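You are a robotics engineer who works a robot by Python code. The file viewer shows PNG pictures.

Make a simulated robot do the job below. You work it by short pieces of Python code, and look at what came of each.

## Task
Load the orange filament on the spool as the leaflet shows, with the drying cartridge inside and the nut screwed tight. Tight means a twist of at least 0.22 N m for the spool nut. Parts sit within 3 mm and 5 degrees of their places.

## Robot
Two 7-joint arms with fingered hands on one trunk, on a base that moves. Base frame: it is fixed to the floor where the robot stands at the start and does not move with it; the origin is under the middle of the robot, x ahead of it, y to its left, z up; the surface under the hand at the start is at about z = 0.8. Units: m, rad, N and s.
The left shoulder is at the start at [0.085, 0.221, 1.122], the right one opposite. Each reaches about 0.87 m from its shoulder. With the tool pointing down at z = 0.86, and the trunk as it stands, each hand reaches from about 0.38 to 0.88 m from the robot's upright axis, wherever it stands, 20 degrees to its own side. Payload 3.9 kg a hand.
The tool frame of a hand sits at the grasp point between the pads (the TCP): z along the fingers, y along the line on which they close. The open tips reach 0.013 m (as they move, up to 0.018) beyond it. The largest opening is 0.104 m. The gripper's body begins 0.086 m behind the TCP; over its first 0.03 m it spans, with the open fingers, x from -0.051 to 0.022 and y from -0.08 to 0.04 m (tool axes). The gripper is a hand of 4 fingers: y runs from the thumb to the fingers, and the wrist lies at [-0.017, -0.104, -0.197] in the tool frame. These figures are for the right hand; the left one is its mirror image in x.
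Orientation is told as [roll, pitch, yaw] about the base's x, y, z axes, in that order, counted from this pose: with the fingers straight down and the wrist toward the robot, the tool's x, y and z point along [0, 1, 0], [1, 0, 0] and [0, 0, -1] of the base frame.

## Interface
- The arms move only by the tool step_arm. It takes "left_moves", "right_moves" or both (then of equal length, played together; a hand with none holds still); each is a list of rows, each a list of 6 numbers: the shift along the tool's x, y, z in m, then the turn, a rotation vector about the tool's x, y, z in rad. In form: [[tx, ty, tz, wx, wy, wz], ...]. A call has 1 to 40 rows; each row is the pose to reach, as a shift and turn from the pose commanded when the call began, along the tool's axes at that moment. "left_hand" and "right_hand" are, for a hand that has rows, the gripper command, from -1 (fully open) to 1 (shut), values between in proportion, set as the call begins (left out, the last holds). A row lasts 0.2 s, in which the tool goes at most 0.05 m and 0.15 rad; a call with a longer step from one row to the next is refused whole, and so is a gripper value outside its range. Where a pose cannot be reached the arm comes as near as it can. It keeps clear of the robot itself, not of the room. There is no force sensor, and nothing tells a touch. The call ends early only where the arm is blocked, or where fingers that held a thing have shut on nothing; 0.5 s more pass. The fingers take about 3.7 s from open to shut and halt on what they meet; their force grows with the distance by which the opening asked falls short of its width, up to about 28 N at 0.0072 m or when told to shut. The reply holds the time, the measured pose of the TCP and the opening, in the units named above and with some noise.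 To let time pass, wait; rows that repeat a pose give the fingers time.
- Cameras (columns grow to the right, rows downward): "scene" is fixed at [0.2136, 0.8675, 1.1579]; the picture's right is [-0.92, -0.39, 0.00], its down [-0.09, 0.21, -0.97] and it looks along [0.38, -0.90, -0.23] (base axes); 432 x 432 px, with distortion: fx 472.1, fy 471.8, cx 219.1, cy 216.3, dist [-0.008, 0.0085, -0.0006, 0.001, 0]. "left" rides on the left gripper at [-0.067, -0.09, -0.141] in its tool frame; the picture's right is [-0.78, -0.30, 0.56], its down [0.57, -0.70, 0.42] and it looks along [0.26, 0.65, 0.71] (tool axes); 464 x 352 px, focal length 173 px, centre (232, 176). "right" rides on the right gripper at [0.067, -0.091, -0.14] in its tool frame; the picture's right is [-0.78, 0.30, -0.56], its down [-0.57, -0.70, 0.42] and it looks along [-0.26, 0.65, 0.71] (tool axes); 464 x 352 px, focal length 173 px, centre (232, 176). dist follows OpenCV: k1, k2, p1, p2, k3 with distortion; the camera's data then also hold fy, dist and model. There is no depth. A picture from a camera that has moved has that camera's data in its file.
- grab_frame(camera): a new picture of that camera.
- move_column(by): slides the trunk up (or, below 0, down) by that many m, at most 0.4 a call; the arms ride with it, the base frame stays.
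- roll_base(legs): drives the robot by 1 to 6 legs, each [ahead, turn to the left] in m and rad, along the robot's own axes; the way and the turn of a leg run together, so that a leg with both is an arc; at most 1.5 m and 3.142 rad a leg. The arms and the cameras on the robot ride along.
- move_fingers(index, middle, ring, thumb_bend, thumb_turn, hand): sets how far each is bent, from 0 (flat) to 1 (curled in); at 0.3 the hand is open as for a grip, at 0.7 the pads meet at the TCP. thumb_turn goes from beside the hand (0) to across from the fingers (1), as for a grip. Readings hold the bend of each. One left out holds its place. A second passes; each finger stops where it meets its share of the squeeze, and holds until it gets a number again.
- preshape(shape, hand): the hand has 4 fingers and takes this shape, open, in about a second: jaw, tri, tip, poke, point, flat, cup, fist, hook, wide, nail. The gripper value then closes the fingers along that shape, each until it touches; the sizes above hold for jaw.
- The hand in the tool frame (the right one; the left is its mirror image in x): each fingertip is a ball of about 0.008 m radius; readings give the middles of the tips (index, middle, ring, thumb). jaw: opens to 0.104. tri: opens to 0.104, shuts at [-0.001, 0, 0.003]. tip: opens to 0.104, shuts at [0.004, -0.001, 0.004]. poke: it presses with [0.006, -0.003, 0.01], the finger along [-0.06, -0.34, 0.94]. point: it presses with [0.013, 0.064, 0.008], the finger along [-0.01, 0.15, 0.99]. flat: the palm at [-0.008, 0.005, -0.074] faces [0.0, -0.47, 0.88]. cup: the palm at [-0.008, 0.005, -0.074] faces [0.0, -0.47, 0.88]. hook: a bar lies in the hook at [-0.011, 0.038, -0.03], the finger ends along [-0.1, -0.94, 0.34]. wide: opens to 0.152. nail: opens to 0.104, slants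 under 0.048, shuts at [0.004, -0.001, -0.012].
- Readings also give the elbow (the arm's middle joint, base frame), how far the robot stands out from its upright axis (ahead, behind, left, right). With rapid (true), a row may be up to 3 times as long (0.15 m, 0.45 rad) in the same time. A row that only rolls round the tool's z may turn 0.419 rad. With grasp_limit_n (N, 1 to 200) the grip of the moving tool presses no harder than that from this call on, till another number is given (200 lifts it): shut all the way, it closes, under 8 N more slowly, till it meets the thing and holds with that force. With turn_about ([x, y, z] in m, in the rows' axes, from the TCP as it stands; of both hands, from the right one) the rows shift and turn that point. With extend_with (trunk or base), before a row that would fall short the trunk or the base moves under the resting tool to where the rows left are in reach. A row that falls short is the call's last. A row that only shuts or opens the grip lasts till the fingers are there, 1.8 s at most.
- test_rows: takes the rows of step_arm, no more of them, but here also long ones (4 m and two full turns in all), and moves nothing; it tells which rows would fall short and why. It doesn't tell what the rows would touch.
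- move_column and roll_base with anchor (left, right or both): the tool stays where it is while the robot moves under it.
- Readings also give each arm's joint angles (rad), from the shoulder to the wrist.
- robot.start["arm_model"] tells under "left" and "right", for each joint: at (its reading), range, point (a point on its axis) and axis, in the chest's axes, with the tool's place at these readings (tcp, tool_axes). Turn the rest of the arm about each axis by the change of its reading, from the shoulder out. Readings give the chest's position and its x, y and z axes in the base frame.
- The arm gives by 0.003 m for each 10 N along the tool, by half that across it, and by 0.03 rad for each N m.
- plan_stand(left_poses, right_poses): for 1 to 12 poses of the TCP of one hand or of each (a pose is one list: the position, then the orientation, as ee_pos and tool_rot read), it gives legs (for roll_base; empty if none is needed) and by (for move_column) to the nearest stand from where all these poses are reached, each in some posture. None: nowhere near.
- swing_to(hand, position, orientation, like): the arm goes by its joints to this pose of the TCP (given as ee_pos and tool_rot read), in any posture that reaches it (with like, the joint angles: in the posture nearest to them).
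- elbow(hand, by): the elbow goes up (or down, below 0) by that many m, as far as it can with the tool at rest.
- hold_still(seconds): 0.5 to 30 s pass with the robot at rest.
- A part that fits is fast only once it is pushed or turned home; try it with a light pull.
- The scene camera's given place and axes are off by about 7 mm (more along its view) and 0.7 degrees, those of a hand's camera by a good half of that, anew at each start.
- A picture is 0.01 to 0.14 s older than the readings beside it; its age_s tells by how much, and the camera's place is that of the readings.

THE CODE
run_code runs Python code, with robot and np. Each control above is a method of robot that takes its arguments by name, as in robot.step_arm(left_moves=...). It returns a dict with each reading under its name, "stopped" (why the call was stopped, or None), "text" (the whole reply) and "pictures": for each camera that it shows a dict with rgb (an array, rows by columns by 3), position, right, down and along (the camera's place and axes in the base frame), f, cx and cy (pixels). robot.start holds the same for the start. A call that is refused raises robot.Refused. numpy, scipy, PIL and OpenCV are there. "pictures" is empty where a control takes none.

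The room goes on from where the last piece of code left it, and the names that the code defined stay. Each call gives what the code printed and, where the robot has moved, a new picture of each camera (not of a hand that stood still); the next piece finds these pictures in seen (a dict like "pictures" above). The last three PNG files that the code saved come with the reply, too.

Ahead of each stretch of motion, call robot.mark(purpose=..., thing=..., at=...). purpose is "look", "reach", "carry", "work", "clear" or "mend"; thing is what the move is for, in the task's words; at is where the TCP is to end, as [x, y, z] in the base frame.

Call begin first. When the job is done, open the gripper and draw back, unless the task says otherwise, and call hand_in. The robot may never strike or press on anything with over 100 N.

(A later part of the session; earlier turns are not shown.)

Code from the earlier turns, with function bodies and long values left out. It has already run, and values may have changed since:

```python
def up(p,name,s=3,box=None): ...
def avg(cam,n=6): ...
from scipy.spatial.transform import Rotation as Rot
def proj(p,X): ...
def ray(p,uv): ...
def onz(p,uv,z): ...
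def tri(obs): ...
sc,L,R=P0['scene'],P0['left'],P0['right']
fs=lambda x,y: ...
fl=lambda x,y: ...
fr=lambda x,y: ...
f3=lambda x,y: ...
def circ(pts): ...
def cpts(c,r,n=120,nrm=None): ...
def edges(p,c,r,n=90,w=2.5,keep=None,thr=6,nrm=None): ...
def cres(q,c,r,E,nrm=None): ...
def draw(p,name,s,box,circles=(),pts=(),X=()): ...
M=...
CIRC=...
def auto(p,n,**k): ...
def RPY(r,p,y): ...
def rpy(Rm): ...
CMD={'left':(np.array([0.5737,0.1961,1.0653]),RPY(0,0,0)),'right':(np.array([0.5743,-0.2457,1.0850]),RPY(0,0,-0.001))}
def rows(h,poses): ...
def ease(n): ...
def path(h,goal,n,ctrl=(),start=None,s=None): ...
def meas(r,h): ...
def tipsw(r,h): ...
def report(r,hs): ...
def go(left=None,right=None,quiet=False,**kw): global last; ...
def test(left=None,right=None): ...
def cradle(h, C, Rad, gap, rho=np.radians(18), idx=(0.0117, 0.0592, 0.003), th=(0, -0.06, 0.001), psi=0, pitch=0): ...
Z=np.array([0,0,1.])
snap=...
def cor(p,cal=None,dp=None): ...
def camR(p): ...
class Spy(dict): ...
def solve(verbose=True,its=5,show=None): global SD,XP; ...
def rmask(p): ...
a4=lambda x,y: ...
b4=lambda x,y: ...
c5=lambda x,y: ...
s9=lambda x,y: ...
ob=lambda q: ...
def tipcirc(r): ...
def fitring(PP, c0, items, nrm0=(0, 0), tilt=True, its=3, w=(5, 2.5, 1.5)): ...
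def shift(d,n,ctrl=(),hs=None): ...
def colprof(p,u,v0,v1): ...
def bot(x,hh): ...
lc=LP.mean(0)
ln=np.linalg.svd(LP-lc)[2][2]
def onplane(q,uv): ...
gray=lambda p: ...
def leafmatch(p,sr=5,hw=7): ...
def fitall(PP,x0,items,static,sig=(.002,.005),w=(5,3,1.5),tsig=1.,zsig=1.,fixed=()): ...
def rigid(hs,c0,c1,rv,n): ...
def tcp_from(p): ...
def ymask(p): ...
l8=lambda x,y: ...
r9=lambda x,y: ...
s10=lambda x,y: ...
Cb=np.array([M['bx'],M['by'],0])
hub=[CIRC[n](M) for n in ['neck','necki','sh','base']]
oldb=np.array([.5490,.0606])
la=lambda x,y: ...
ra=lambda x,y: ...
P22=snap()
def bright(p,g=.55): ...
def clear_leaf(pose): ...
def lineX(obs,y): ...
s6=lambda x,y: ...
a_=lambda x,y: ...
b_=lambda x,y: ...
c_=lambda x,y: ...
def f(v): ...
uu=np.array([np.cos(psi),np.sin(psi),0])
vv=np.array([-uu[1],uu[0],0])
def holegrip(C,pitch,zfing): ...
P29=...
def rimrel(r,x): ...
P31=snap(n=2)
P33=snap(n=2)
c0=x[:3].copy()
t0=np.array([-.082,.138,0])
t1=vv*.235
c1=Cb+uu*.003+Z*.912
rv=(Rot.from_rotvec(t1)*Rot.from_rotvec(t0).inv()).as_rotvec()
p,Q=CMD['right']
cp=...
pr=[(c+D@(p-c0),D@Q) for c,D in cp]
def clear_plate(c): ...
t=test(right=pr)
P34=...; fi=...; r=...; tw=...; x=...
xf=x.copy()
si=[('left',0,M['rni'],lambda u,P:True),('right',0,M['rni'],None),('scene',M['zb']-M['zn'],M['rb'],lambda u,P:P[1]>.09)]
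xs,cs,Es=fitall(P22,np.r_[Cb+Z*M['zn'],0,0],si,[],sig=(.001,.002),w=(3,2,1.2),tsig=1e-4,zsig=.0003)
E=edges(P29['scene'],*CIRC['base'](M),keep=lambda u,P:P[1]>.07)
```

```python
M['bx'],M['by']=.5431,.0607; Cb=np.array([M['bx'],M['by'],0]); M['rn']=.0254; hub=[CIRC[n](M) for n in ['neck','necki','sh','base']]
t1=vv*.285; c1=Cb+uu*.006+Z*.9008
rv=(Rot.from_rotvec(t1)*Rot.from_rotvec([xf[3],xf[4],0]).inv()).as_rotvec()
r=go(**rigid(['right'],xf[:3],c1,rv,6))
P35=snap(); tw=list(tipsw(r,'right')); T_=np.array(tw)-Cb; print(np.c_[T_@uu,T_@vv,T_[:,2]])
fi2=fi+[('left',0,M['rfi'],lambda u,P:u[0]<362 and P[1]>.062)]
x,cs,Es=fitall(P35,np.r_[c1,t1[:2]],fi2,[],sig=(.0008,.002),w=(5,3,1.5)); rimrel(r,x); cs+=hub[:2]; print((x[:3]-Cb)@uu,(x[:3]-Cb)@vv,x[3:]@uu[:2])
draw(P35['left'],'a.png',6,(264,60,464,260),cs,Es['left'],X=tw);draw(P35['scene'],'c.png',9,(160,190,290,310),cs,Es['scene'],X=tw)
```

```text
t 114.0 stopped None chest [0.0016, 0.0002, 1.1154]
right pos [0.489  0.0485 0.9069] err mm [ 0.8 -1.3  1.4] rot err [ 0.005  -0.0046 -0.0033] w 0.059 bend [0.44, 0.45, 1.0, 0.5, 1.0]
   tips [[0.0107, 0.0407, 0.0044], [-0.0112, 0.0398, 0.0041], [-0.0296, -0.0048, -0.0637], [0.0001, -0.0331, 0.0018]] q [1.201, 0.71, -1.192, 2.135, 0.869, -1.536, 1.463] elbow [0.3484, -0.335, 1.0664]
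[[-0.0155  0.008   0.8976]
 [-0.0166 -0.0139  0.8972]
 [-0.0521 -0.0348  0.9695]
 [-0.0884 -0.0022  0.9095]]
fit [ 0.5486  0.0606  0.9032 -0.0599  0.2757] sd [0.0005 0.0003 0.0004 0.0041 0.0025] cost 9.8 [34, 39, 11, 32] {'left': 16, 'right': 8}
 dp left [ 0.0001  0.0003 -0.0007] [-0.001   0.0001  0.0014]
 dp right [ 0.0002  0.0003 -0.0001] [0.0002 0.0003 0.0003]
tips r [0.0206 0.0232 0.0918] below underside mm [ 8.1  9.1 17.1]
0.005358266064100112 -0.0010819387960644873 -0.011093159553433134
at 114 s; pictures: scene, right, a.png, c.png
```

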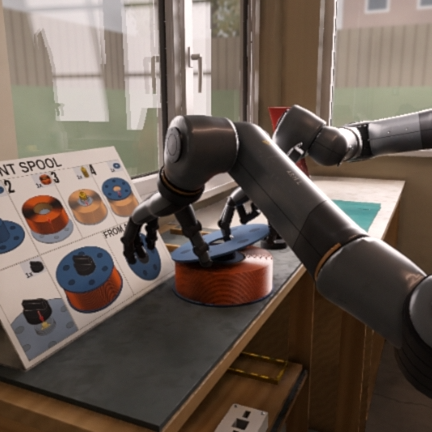

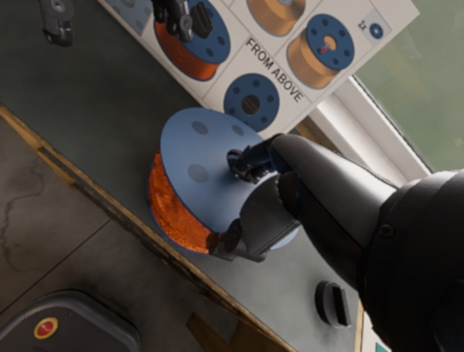

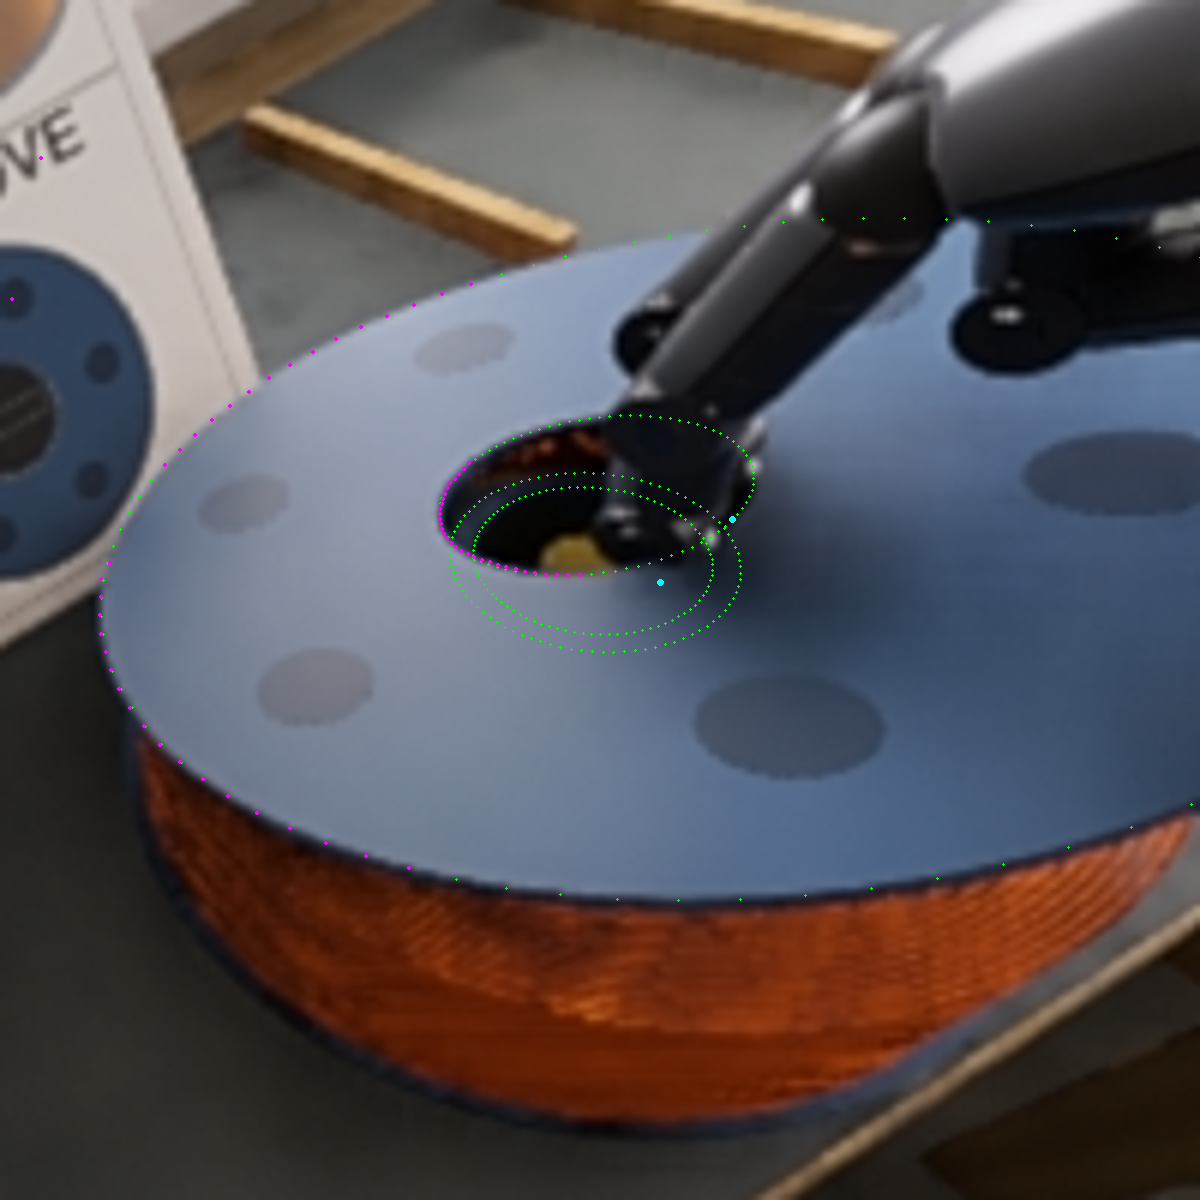

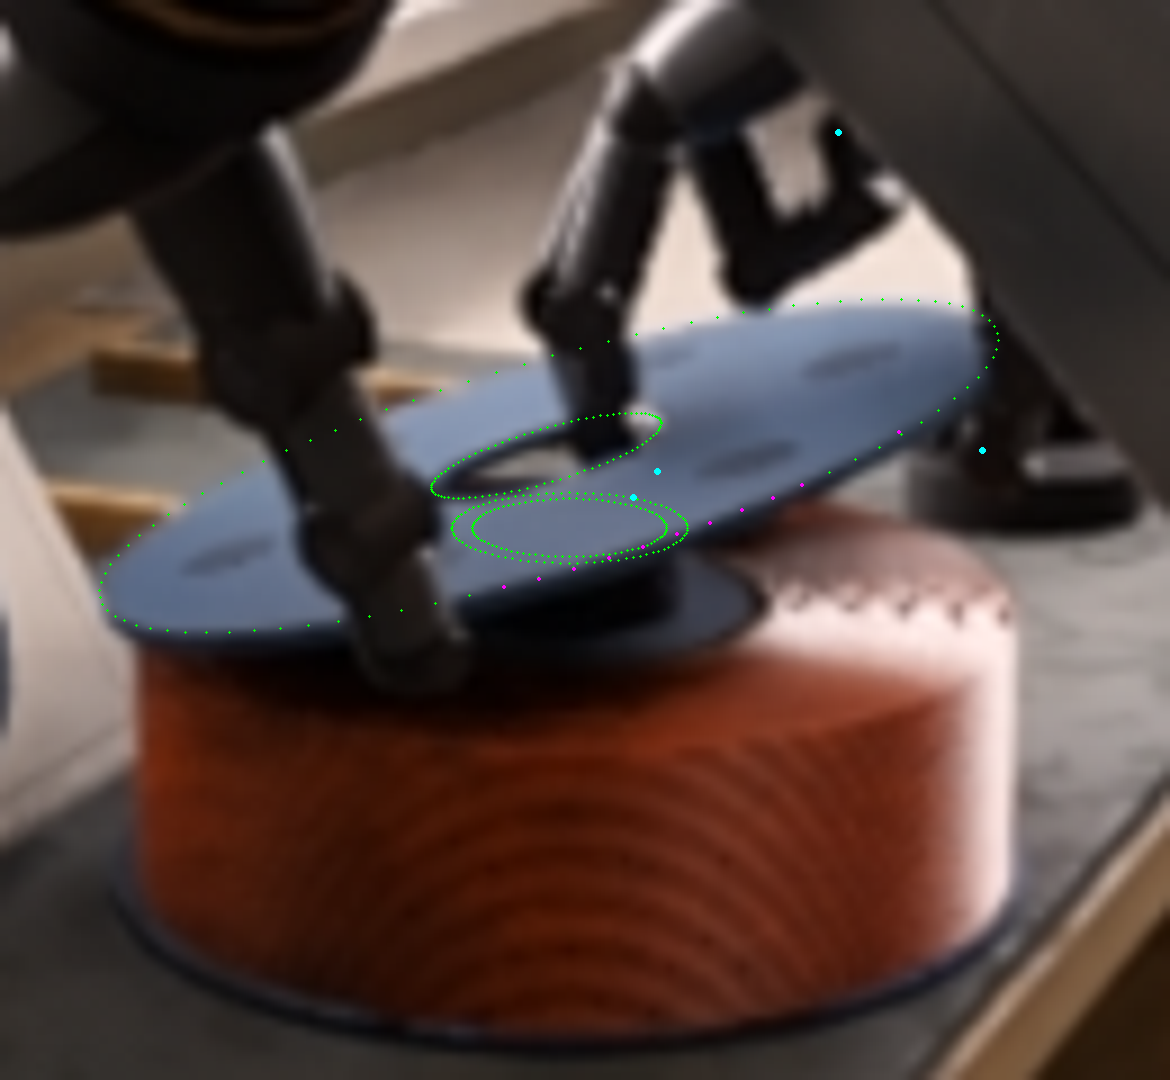

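```python
c=tipsw(r,'right')[:2].mean(0)
r=go(**rigid(['right'],c,c+vv*.0016-uu*.0003-Z*.0013,vv*.02+uu*.008,3))
T_=tipsw(r,'right')-Cb; print(np.c_[T_@uu,T_@vv,T_[:,2]])
P36=snap(n=3)
x,cs,Es=fitall(P36,x+[0,.0016,-.0017,0,.02],fi2,[],sig=(.0008,.002),w=(4,3,1.5)); lat=(x[:3]-Cb)@vv; print((x[:3]-Cb)@uu,lat,x[3:]@uu[:2])
if abs(lat)<.0012:
    r=robot.move_fingers(thumb_bend=.3,hand='right'); report(r,['right'])
    T_=tipsw(r,'right')-Cb; print(np.c_[T_@uu,T_@vv,T_[:,2]])
    P37=snap(n=3); seat=[(Cb+Z*.874,.1),(Cb+Z*.874,.026)]+hub[:2]
    draw(P37['left'],'a.png',6,(264,60,464,260),seat);draw(P37['scene'],'c.png',9,(160,190,290,310),seat)
```

```text
t 117.3 stopped None chest [0.0014, 0.0002, 1.1154]
right pos [0.4885 0.0493 0.9067] err mm [ 0.7 -2.   1.6] rot err [ 0.0012 -0.0063 -0.003 ] w 0.059 bend [0.44, 0.46, 1.0, 0.5, 1.0]
   tips [[0.0107, 0.0407, 0.0044], [-0.0112, 0.0398, 0.0041], [-0.0296, -0.0048, -0.0637], [0.0001, -0.0331, 0.0018]] q [1.203, 0.703, -1.183, 2.121, 0.894, -1.539, 1.454] elbow [0.3513, -0.3324, 1.0693]
[[-0.016   0.0089  0.8967]
 [-0.0172 -0.013   0.8962]
 [-0.0513 -0.0341  0.969 ]
 [-0.0887 -0.0014  0.9099]]
fit [ 0.5485  0.0617  0.9021 -0.0546  0.2918] sd [0.0005 0.0003 0.0004 0.0042 0.0025] cost 9.4 [34, 39, 10, 33] {'left': 16, 'right': 9}
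 dp left [ 0.0004  0.0003 -0.0007] [-0.0009  0.0001  0.001 ]
 dp right [-0.0003  0.0004 -0.0004] [-0.0001  0.0008  0.0011]
0.005461926111124772 2.3748552659916858e-05 -0.003066649684770095
t 119.5 stopped None chest [0.0012, 0.0001, 1.1154]
right pos [0.4886 0.0493 0.9065] err mm [ 0.8 -2.   1.4] rot err [ 0.0012 -0.0063 -0.003 ] w 0.086 bend [0.44, 0.46, 1.0, 0.3, 1.0]
   tips [[0.0107, 0.0407, 0.0044], [-0.0108, 0.0393, 0.0033], [-0.0296, -0.0048, -0.0637], [-0.0033, -0.0594, 0.0002]] q [1.203, 0.703, -1.183, 2.121, 0.892, -1.538, 1.454] elbow [0.3513, -0.3324, 1.0693]
[[-0.0159  0.0089  0.8965]
 [-0.0174 -0.0126  0.8969]
 [-0.0512 -0.0342  0.9688]
 [-0.1144 -0.0047  0.9151]]
at 120 s; pictures: scene, right, a.png, c.png
```

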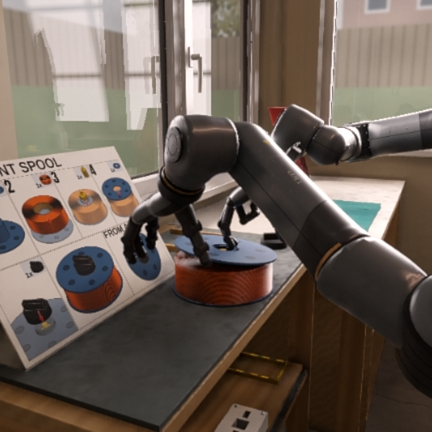

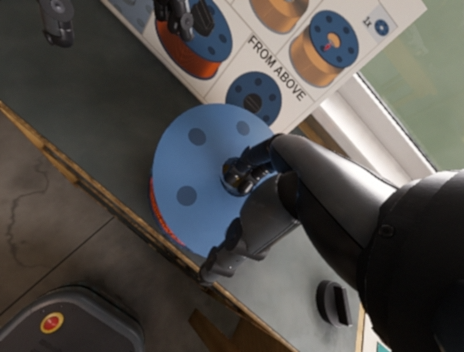

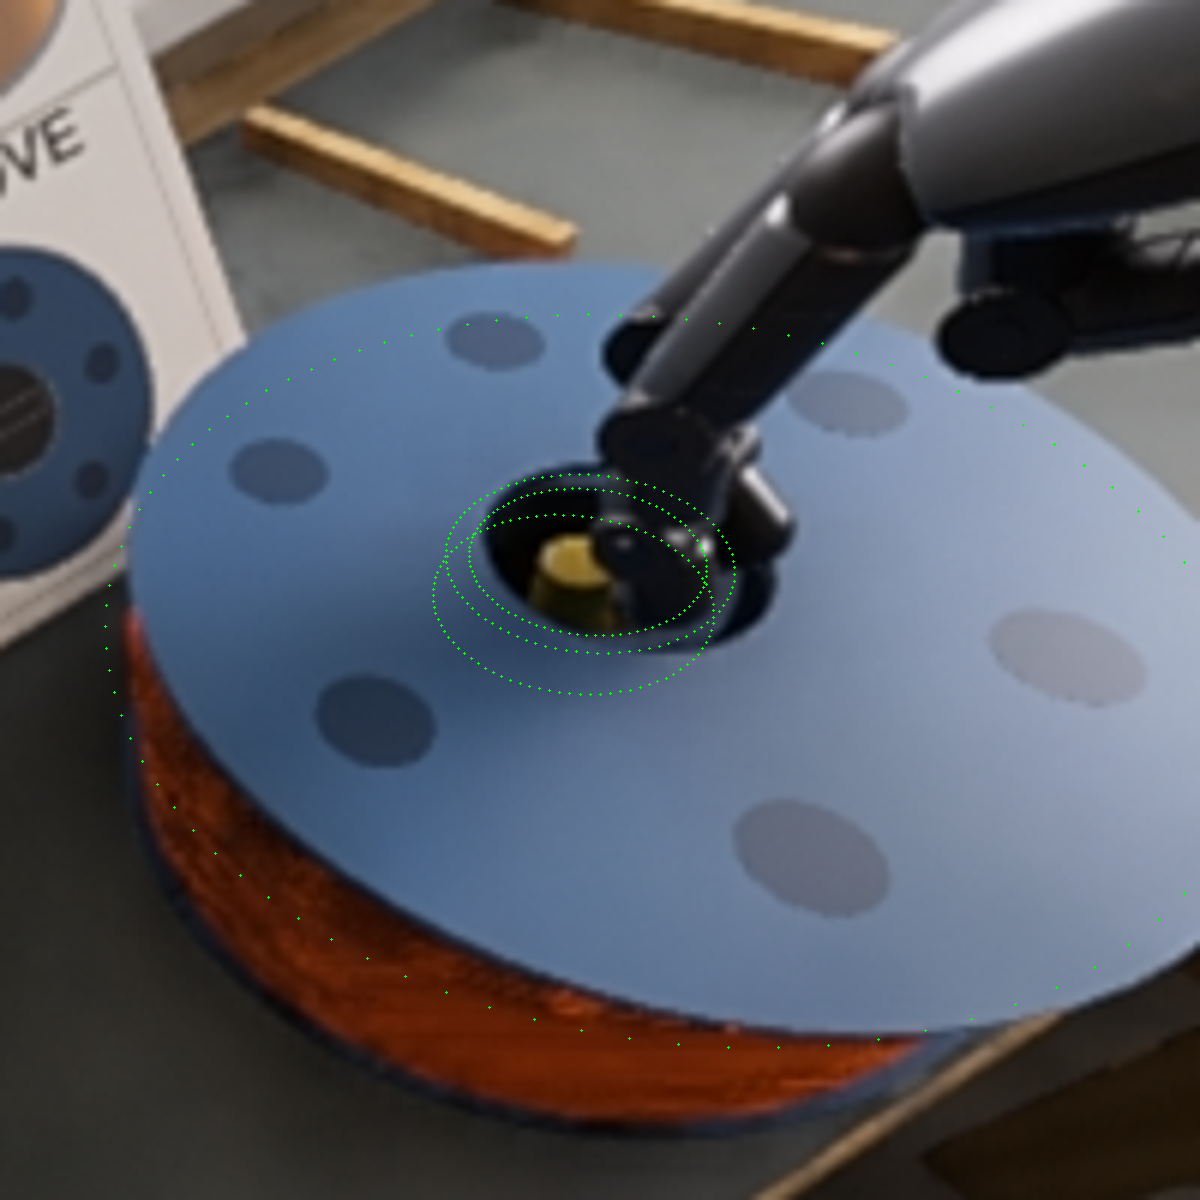

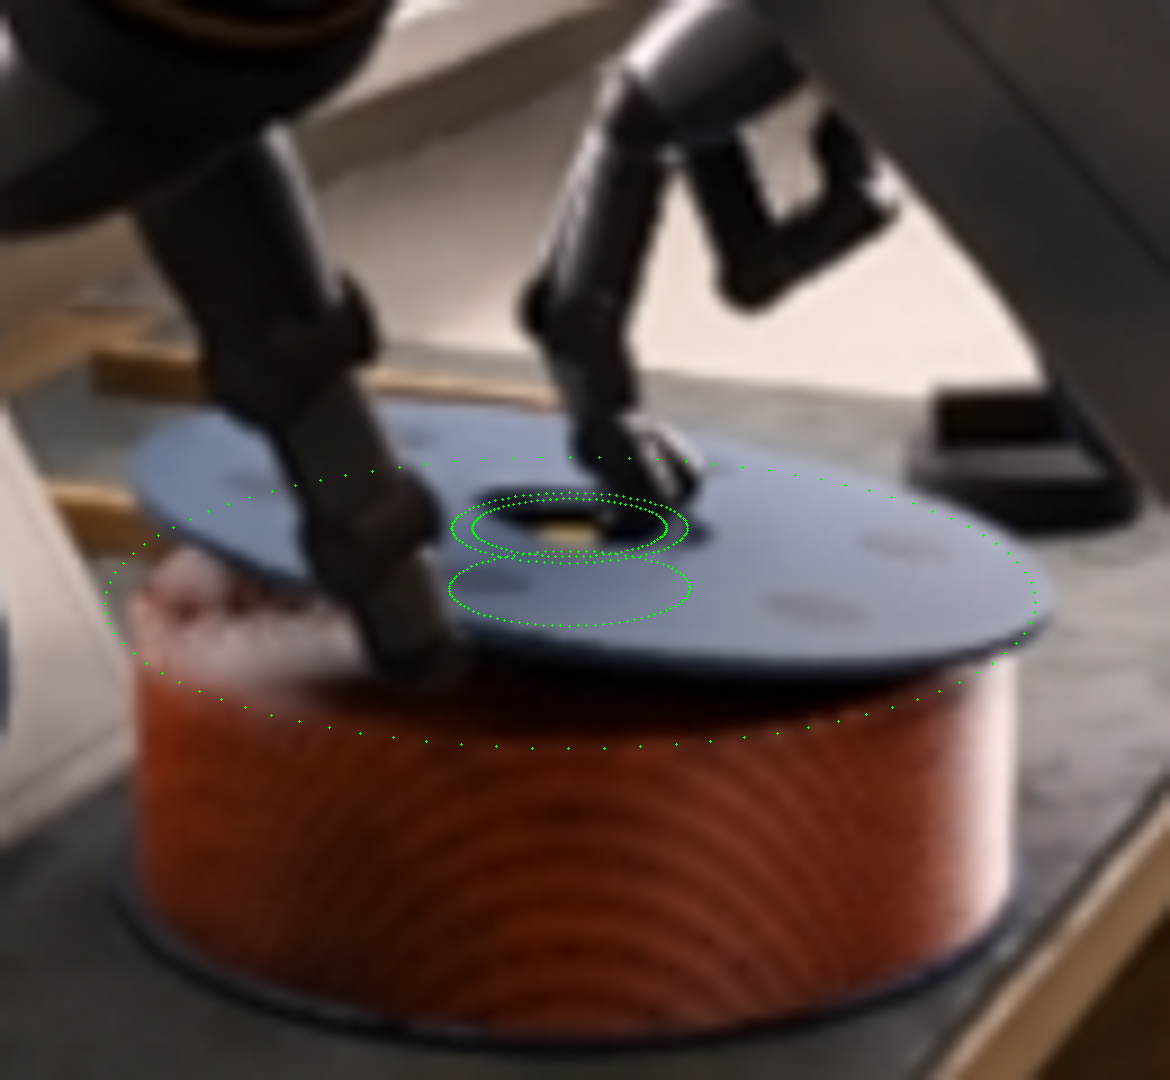

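```python
fi3=[('left',0,M['rf'],lambda u,P:P[1]>0 or P[0]>.59),('right',0,M['rf'],lambda u,P:(u[0]<200 and u[1]<245) or u[1]<125),('scene',0,M['rf'],lambda u,P:P[1]>.06 and u[0]>215)]
l6=lambda x,y:np.array([264+x/6,60+y/6])
fx=[('left',0,M['rf'],np.array([l6(*u) for u in [(130,540),(245,343),(550,262),(300,850),(880,1033),(1100,440)]])),('scene',0,M['rf'],np.array([[160+a/9,190+b/9] for a,b in [(1055,597),(800,662),(128,465),(500,410)]]))]
x,cs,Es=fitall(P37,np.r_[Cb+[-.005,0,.891],0,-.17],[],[],sig=(.0008,.002),w=(1,),fixed=fx)
x,cs,Es=fitall(P37,x,fi3,[],sig=(.0008,.002),w=(5,3,1.5)); cs+=[(x[:3],M['rfi'],x[3:])]+hub[:2]; print(bot(x,.003)-Cb)
draw(bright(P37['left'],.6),'a.png',12,(324,115,414,185),cs);draw(bright(P37['right'],.6),'b.png',12,(200,140,280,210),cs);draw(P37['scene'],'c.png',9,(160,190,290,310),cs+hub,Es['scene'])
```

```text
fit [ 0.5395  0.0568  0.8886  0.0989 -0.1087] sd [0.0005 0.0008 0.0006 0.0061 0.0062] cost 8.3 [6, 4] {'left': 16, 'right': 9}
 dp left [ 0.0004  0.0003 -0.0005] [-0.0008  0.0008  0.0012]
 dp right [-0.0001  0.0005 -0.0005] [0.0002 0.0011 0.001 ]
fit [ 0.539   0.0569  0.8895  0.1015 -0.1137] sd [0.0004 0.0003 0.0003 0.0043 0.0029] cost 9.9 [55, 43, 17] {'left': 19, 'right': 9}
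 dp left [ 0.0005  0.0006 -0.0006] [-0.0008  0.      0.0007]
 dp right [ 0.      0.0004 -0.0007] [0.0001 0.0008 0.0013]
[-0.0037 -0.0035  0.8865]
at 120 s; pictures: a.png, b.png, c.png
```

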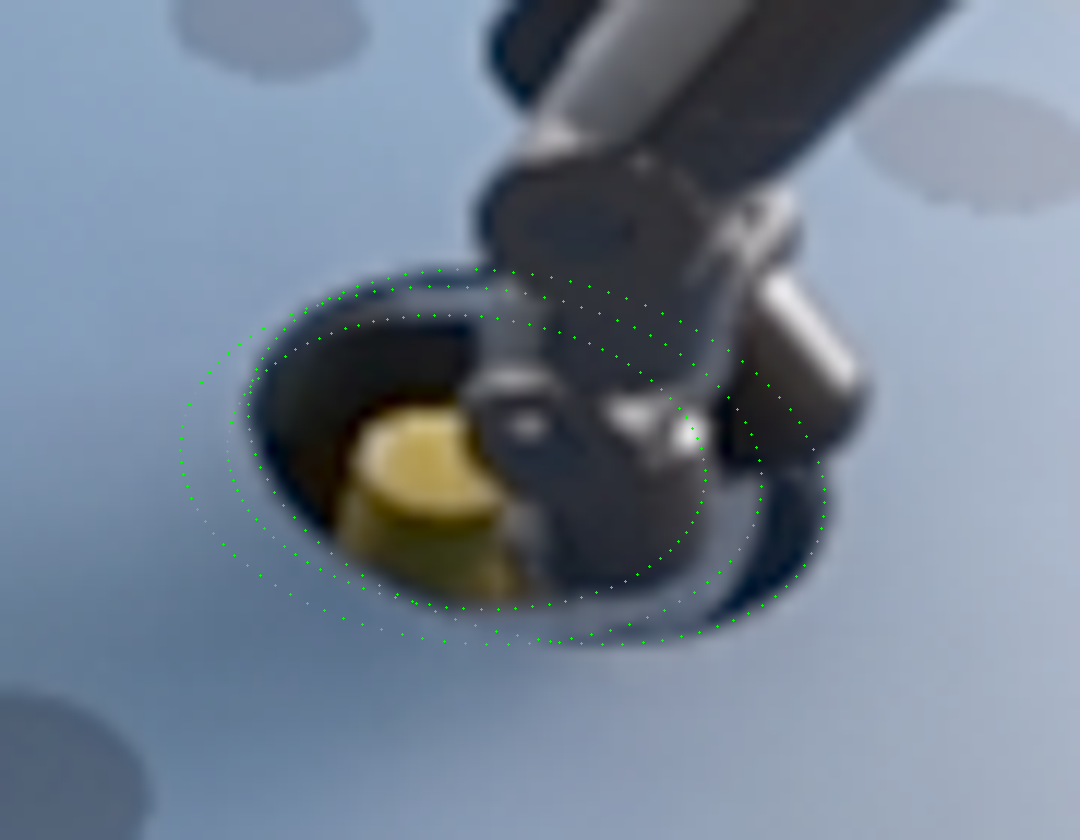

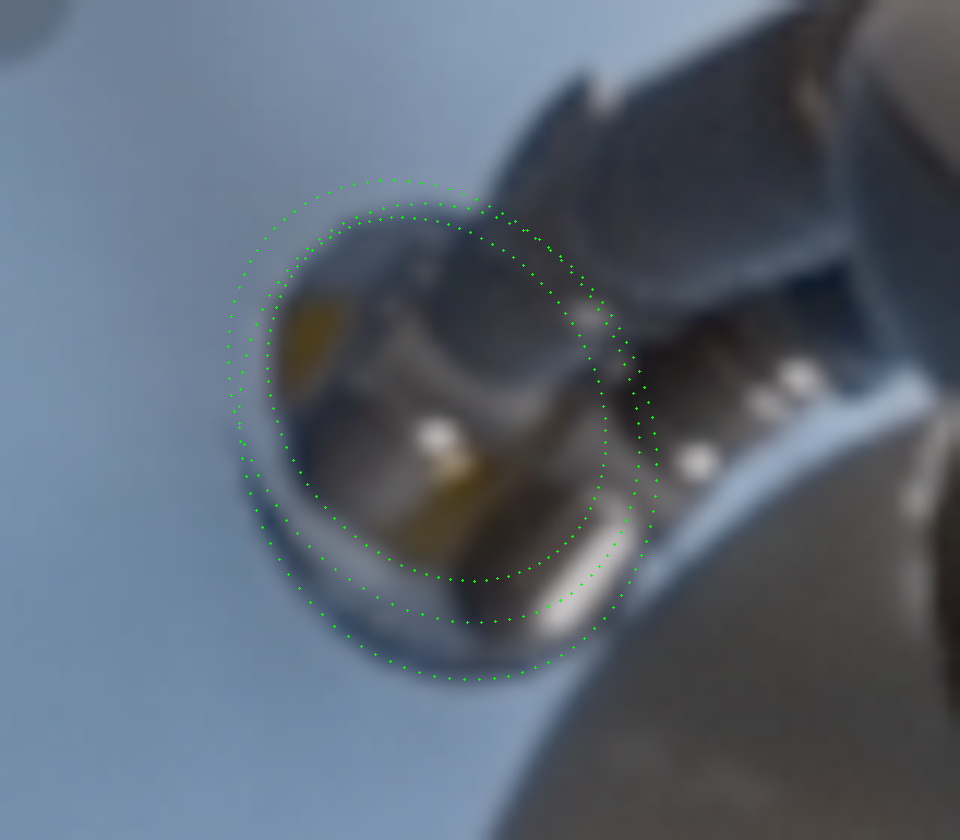

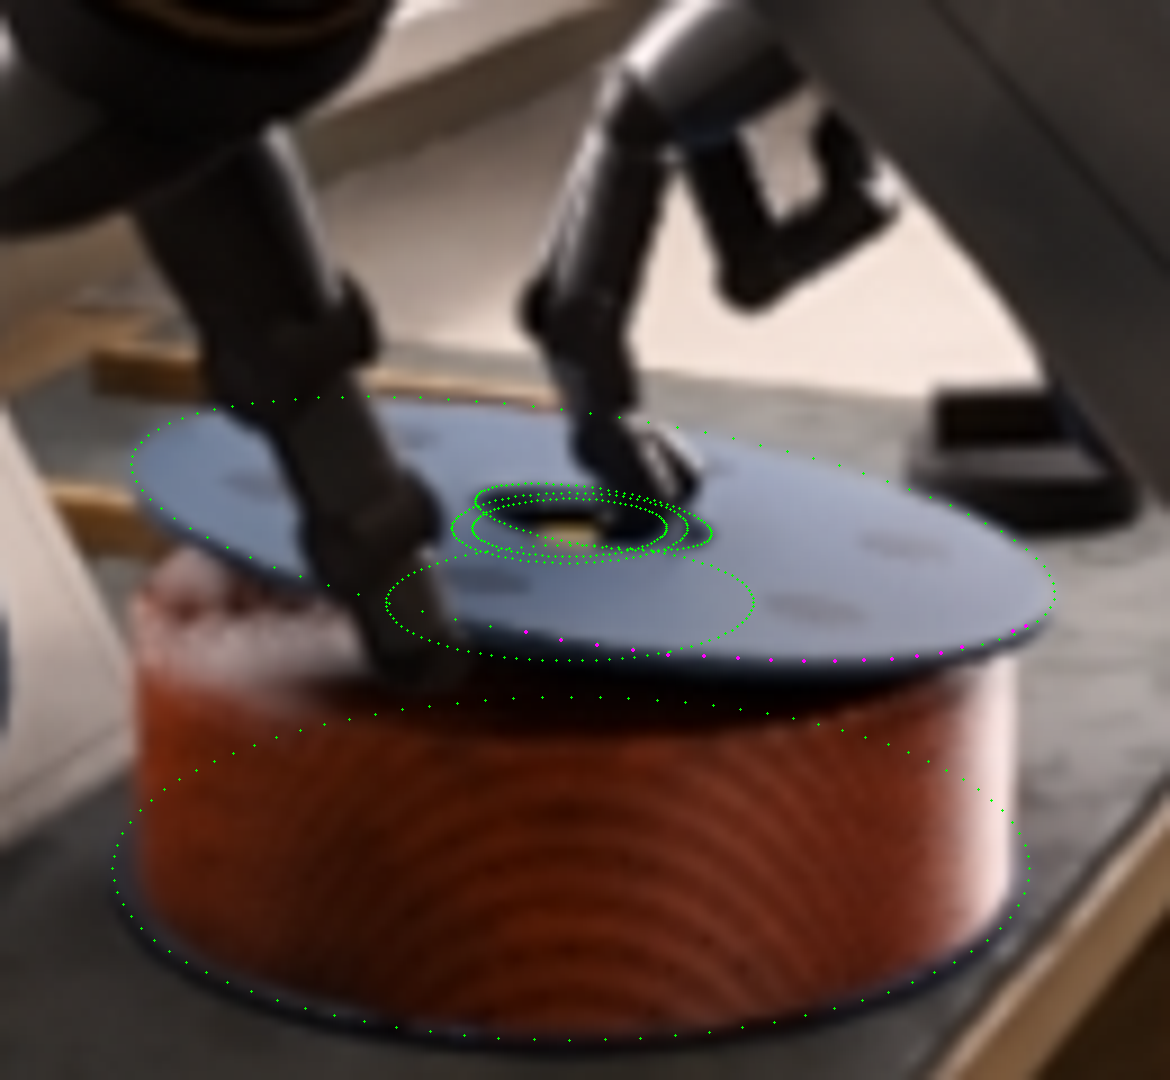

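```python
xf=x.copy(); ang=np.radians(42.5); dd=np.array([np.cos(ang),np.sin(ang),0]); tht=np.array(r['right_fingertips'][3]); FT=np.array(r['right_fingertips'])
Qp=RPY(0,-.32,np.radians(-8)); eR=np.array([.0007,-.001,.0005])
tp=lambda rad,z:(Cb-dd*rad+Z*z-eR-Qp@tht,Qp)
p,Q=CMD['right']
a=path('right',tp(.119,.8745),12,ctrl=[p+Z*.03,tp(.125,.91)[0]])
a+=path('right',tp(.1045,.8735),6,start=a[-1],s=[.25,.45,.62,.77,.9,1])
Qf=Rot.from_rotvec([xf[3],xf[4],0]).as_matrix()
for pp_,QQ in a:
    T_=(pp_+FT[[0,1,3]]@QQ.T-xf[:3])@Qf; print(np.round(np.hypot(T_[:,0],T_[:,1]),3),np.round(T_[:,2],3))
t=test(right=a)
```

```text
[0.018 0.014 0.106] [0.008 0.01  0.04 ]
[0.016 0.014 0.106] [0.013 0.015 0.043]
[0.011 0.016 0.105] [0.02  0.023 0.046]
[0.006 0.024 0.105] [0.027 0.03  0.048]
[0.014 0.036 0.105] [0.033 0.036 0.048]
[0.03  0.051 0.106] [0.036 0.039 0.045]
[0.046 0.067 0.109] [0.036 0.04  0.039]
[0.059 0.08  0.112] [0.034 0.037 0.031]
[0.068 0.089 0.114] [0.029 0.032 0.021]
[0.073 0.093 0.115] [0.024 0.027 0.012]
[0.075 0.095 0.115] [0.02  0.023 0.005]
[0.075 0.095 0.114] [0.018 0.021 0.002]
[0.073 0.093 0.111] [0.017 0.02  0.001]
[0.072 0.091 0.108] [0.017 0.02  0.   ]
[0.071 0.09  0.106] [ 0.016  0.019 -0.   ]
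[0.07  0.089 0.103] [ 0.016  0.019 -0.001]
[0.069 0.088 0.102] [ 0.015  0.018 -0.001]
[0.069 0.087 0.1  ] [ 0.015  0.018 -0.001]
every row is in reach
right fingertips at the last pose, as now bent (base frame): [[0.563, -0.009, 0.901], [0.558, -0.03, 0.901], [0.493, -0.04, 0.951], [0.466, -0.01, 0.873]]
at 122 s; pictures: scene
```

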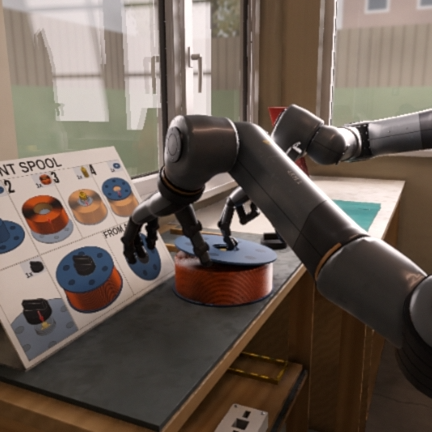

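```python
robot.mark(purpose='work',thing='spool top flange',at=[float(v) for v in a[-1][0]])
r=go(right=a); T_=tipsw(r,'right')[3]-Cb; print(T_,np.hypot(*T_[:2]))
P38=snap(n=3)
draw(P38['left'],'a.png',6,(264,60,464,260),seat);draw(P38['scene'],'c.png',9,(160,190,290,310),seat);draw(P38['right'],'b.png',4,(40,100,320,340),seat)
```

```text
t 125.4 stopped None chest [0.0015, 0.0002, 1.1152]
right pos [ 0.5226 -0.0137  0.8912] err mm [ 1.  -0.2 -0.7] rot err [-0.0003 -0.002   0.0036] w 0.0866 bend [0.44, 0.46, 1.0, 0.35, 1.0]
   tips [[0.0107, 0.0407, 0.0044], [-0.0108, 0.0393, 0.0033], [-0.0296, -0.0048, -0.0637], [-0.0042, -0.0598, 0.0002]] q [1.133, 0.784, -1.442, 2.224, 0.244, -1.698, 1.82] elbow [0.3358, -0.3565, 1.0491]
[-0.0772 -0.0709  0.8721] 0.10480982942203253
at 126 s; pictures: scene, right, a.png, c.png, b.png
```

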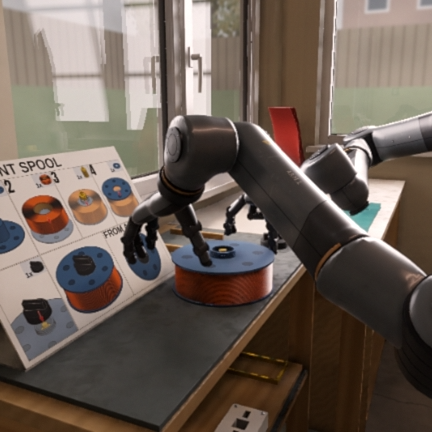

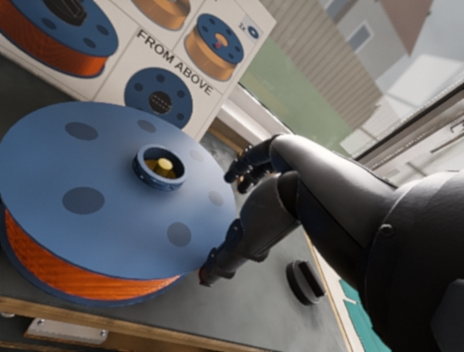

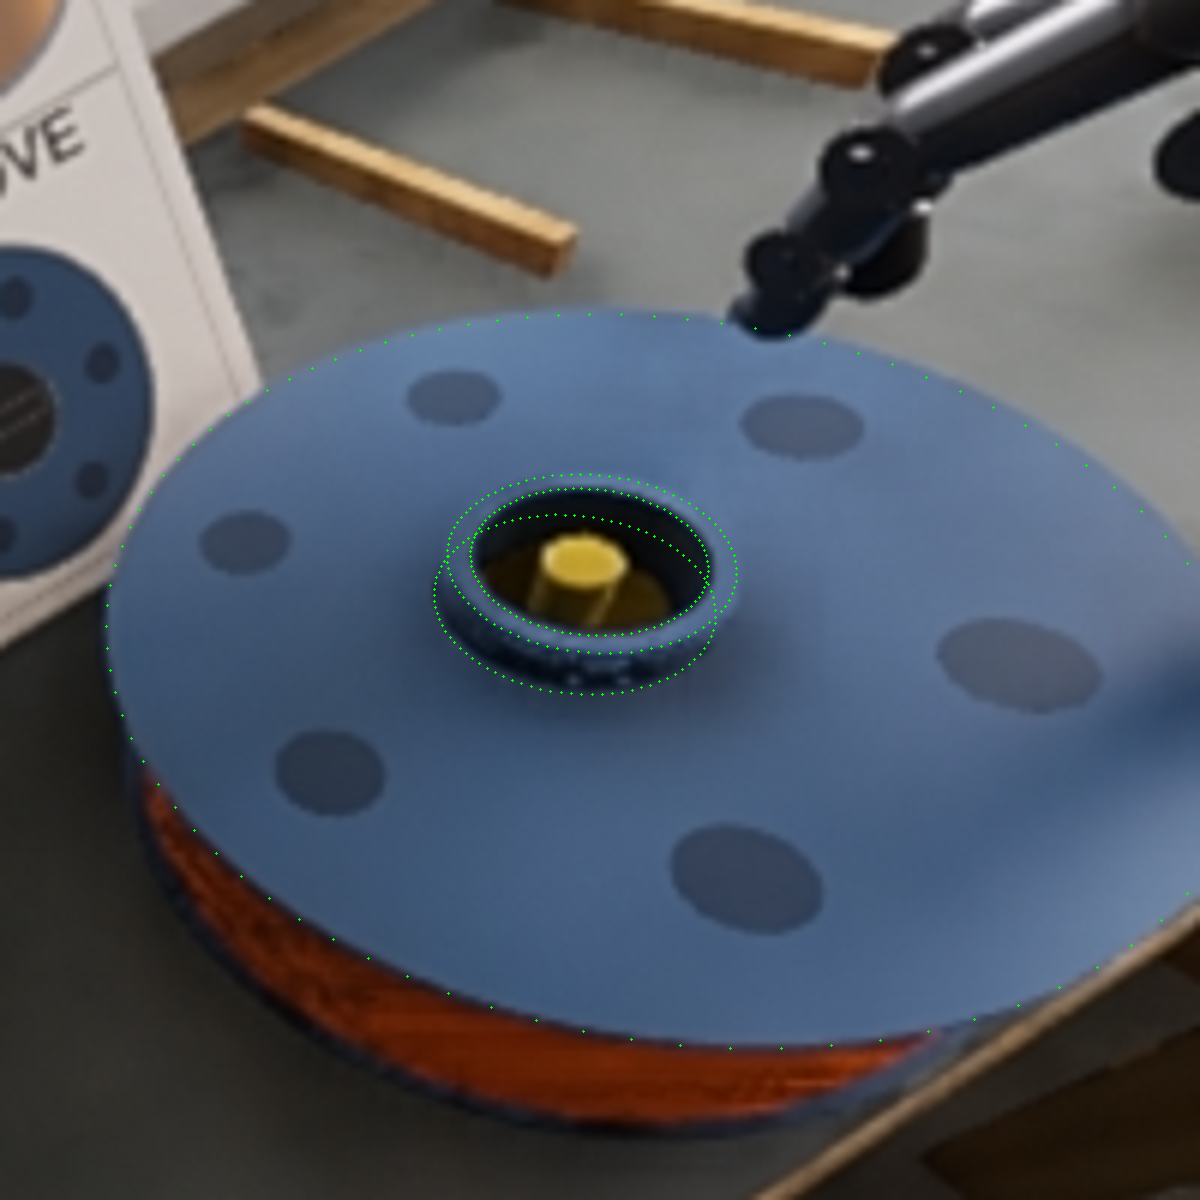

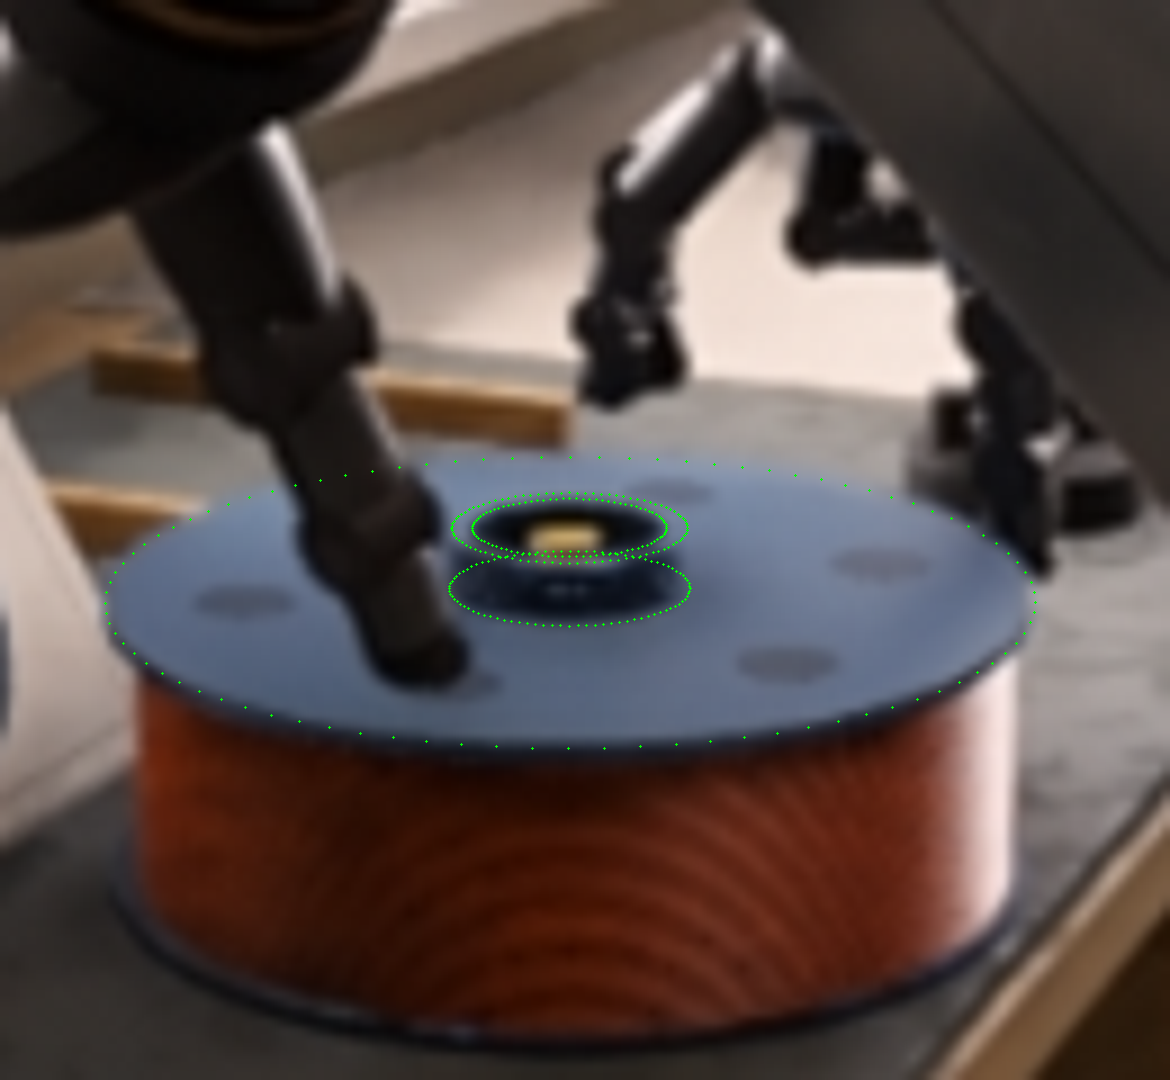

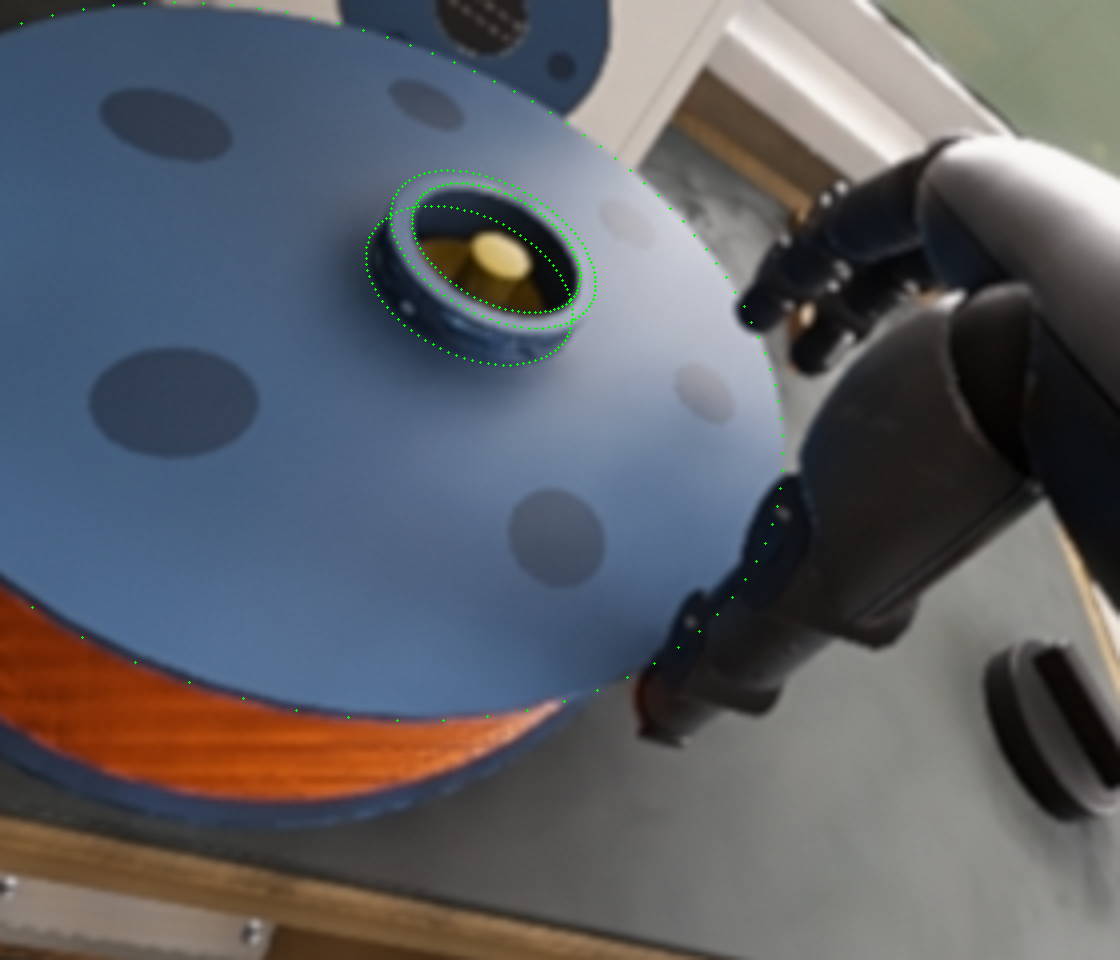

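```python
fi4=[('left',0,M['rf'],lambda u,P:P[0]>.52),('right',0,M['rf'],lambda u,P:u[0]<190 or u[1]<165),('scene',0,M['rf'],lambda u,P:P[1]>.06)]
x,cs,Es=fitall(P38,np.r_[Cb+Z*.874,0,0],fi4,[('left','necki',None),('right','necki',None)],sig=(.001,.002),w=(3,1.5)); print(x[:3]-Cb)
def dotang(p,uvs,c,z): return [round(np.degrees(np.arctan2(*(onz(cor(p),u,z)-c)[1::-1]))%60,1) for u in uvs]
print('top dots',dotang(P38['left'],[l6(*u) for u in [(453,398),(802,427),(1019,665),(747,878),(330,772),(245,542)]],x[:3],x[2]))
print('base dots',dotang(L,[fl(*u) for u in [(1076,675),(1359,563),(1285,299),(791,313),(808,522)]],np.r_[oldb,0],M['zb']))
Cn=np.array([M['nx'],M['ny'],0]); print(Cn)
Y=lambda a:RPY(0,0,np.radians(a))
for y0 in (110,140,170):
    print(y0); test(right=[(Cn+Z*.88,Y(70)),(Cn+Z*.825,Y(70)),(Cn+Z*.92,Y(70)),(Cb+Z*.92,Y(y0))]+[(Cb+Z*.895,Y(a)) for a in range(y0,-91,-20)])
```

```text
fit [ 0.5442  0.0607  0.8749 -0.0031 -0.0018] sd [0.0003 0.0002 0.0002 0.0024 0.0023] cost 19.3 [48, 51, 39, 90, 90] {'left': 16, 'right': 9}
 dp left [ 0.0005  0.0003 -0.0007] [-0.0011  0.0001  0.0011]
 dp right [-0.      0.0006  0.0013] [-0.0004 -0.0001 -0.0004]
[ 0.0011 -0.      0.8749]
top dots [np.float64(32.0), np.float64(31.8), np.float64(32.5), np.float64(33.3), np.float64(32.9), np.float64(32.3)]
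base dots [np.float64(28.6), np.float64(28.5), np.float64(28.2), np.float64(28.4), np.float64(28.0)]
[ 0.5269 -0.2368  0.    ]
110
every row is in reach
right fingertips at the last pose, as now bent (base frame): [[0.554, 0.019, 0.891], [0.532, 0.021, 0.891], [0.513, 0.065, 0.959], [0.539, 0.12, 0.894]]
140
every row is in reach
right fingertips at the last pose, as now bent (base frame): [[0.561, 0.022, 0.891], [0.539, 0.02, 0.891], [0.513, 0.06, 0.959], [0.529, 0.119, 0.894]]
170
every row is in reach
right fingertips at the last pose, as now bent (base frame): [[0.554, 0.019, 0.891], [0.532, 0.021, 0.891], [0.513, 0.065, 0.959], [0.539, 0.12, 0.894]]
at 128 s; pictures: scene
```

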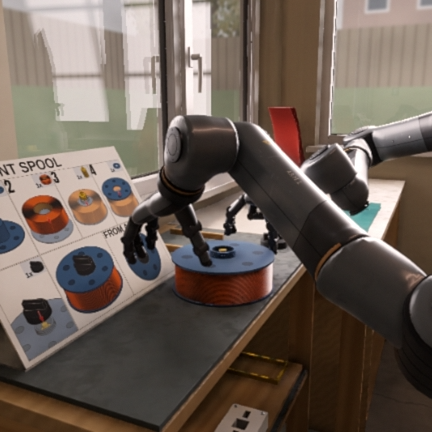

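```python
p,Q=CMD['right']; YP=70
g=(Cn+Z*.862,Y(YP))
a=path('right',g,17,ctrl=[p-dd*.04+Z*.01,[.51,-.15,.92],Cn+Z*.90])
print(max(np.linalg.norm(Rot.from_matrix(b[1]@a_[1].T).as_rotvec()) for a_,b in zip(a[:-1],a[1:])))
for pp_,QQ in a[:8]:
    T_=pp_+FT[[0,1,3]]@QQ.T-Cb; print(np.round(np.hypot(T_[:,0],T_[:,1]),3),np.round(T_[:,2],3))
robot.mark(purpose='reach',thing='spool nut',at=[float(v) for v in Cn+Z*.825])
r=go(right=a,right_hand=-.7)
P39=snap(); tw=list(tipsw(r,'right')); nc=[CIRC[n](M) for n in ['nut','nutb']]
draw(bright(P39['right'],.7),'b.png',8,(140,150,280,290),nc,X=tw);draw(bright(P39['scene'],.7),'c.png',14,(240,200,310,260),nc,X=tw)
```

```text
0.12273497970327366
[0.072 0.092 0.107] [0.901 0.901 0.874]
[0.073 0.094 0.113] [0.902 0.902 0.875]
[0.077 0.098 0.123] [0.903 0.904 0.878]
[0.085 0.107 0.138] [0.905 0.906 0.881]
[0.098 0.119 0.156] [0.907 0.908 0.886]
[0.115 0.137 0.179] [0.908 0.91  0.89 ]
[0.136 0.157 0.205] [0.909 0.911 0.893]
[0.16  0.18  0.234] [0.908 0.91  0.895]
t 131.2 stopped None chest [0.0014, 0.0001, 1.1157]
right pos [ 0.5267 -0.237   0.8621] err mm [-0.2 -0.2  0.1] rot err [ 0.0032  0.0031 -0.0007] w 0.0892 bend [0.36, 0.36, 0.95, 0.36, 0.98]
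   tips [[0.0124, 0.0517, 0.0044], [-0.011, 0.0522, 0.004], [-0.0301, -0.0061, -0.0548], [-0.0003, -0.0529, 0.0032]] q [1.236, 1.539, -1.382, 1.974, 2.11, -0.777, -0.773] elbow [0.2074, -0.4797, 1.1748]
at 131 s; pictures: scene, right, b.png, c.png
```

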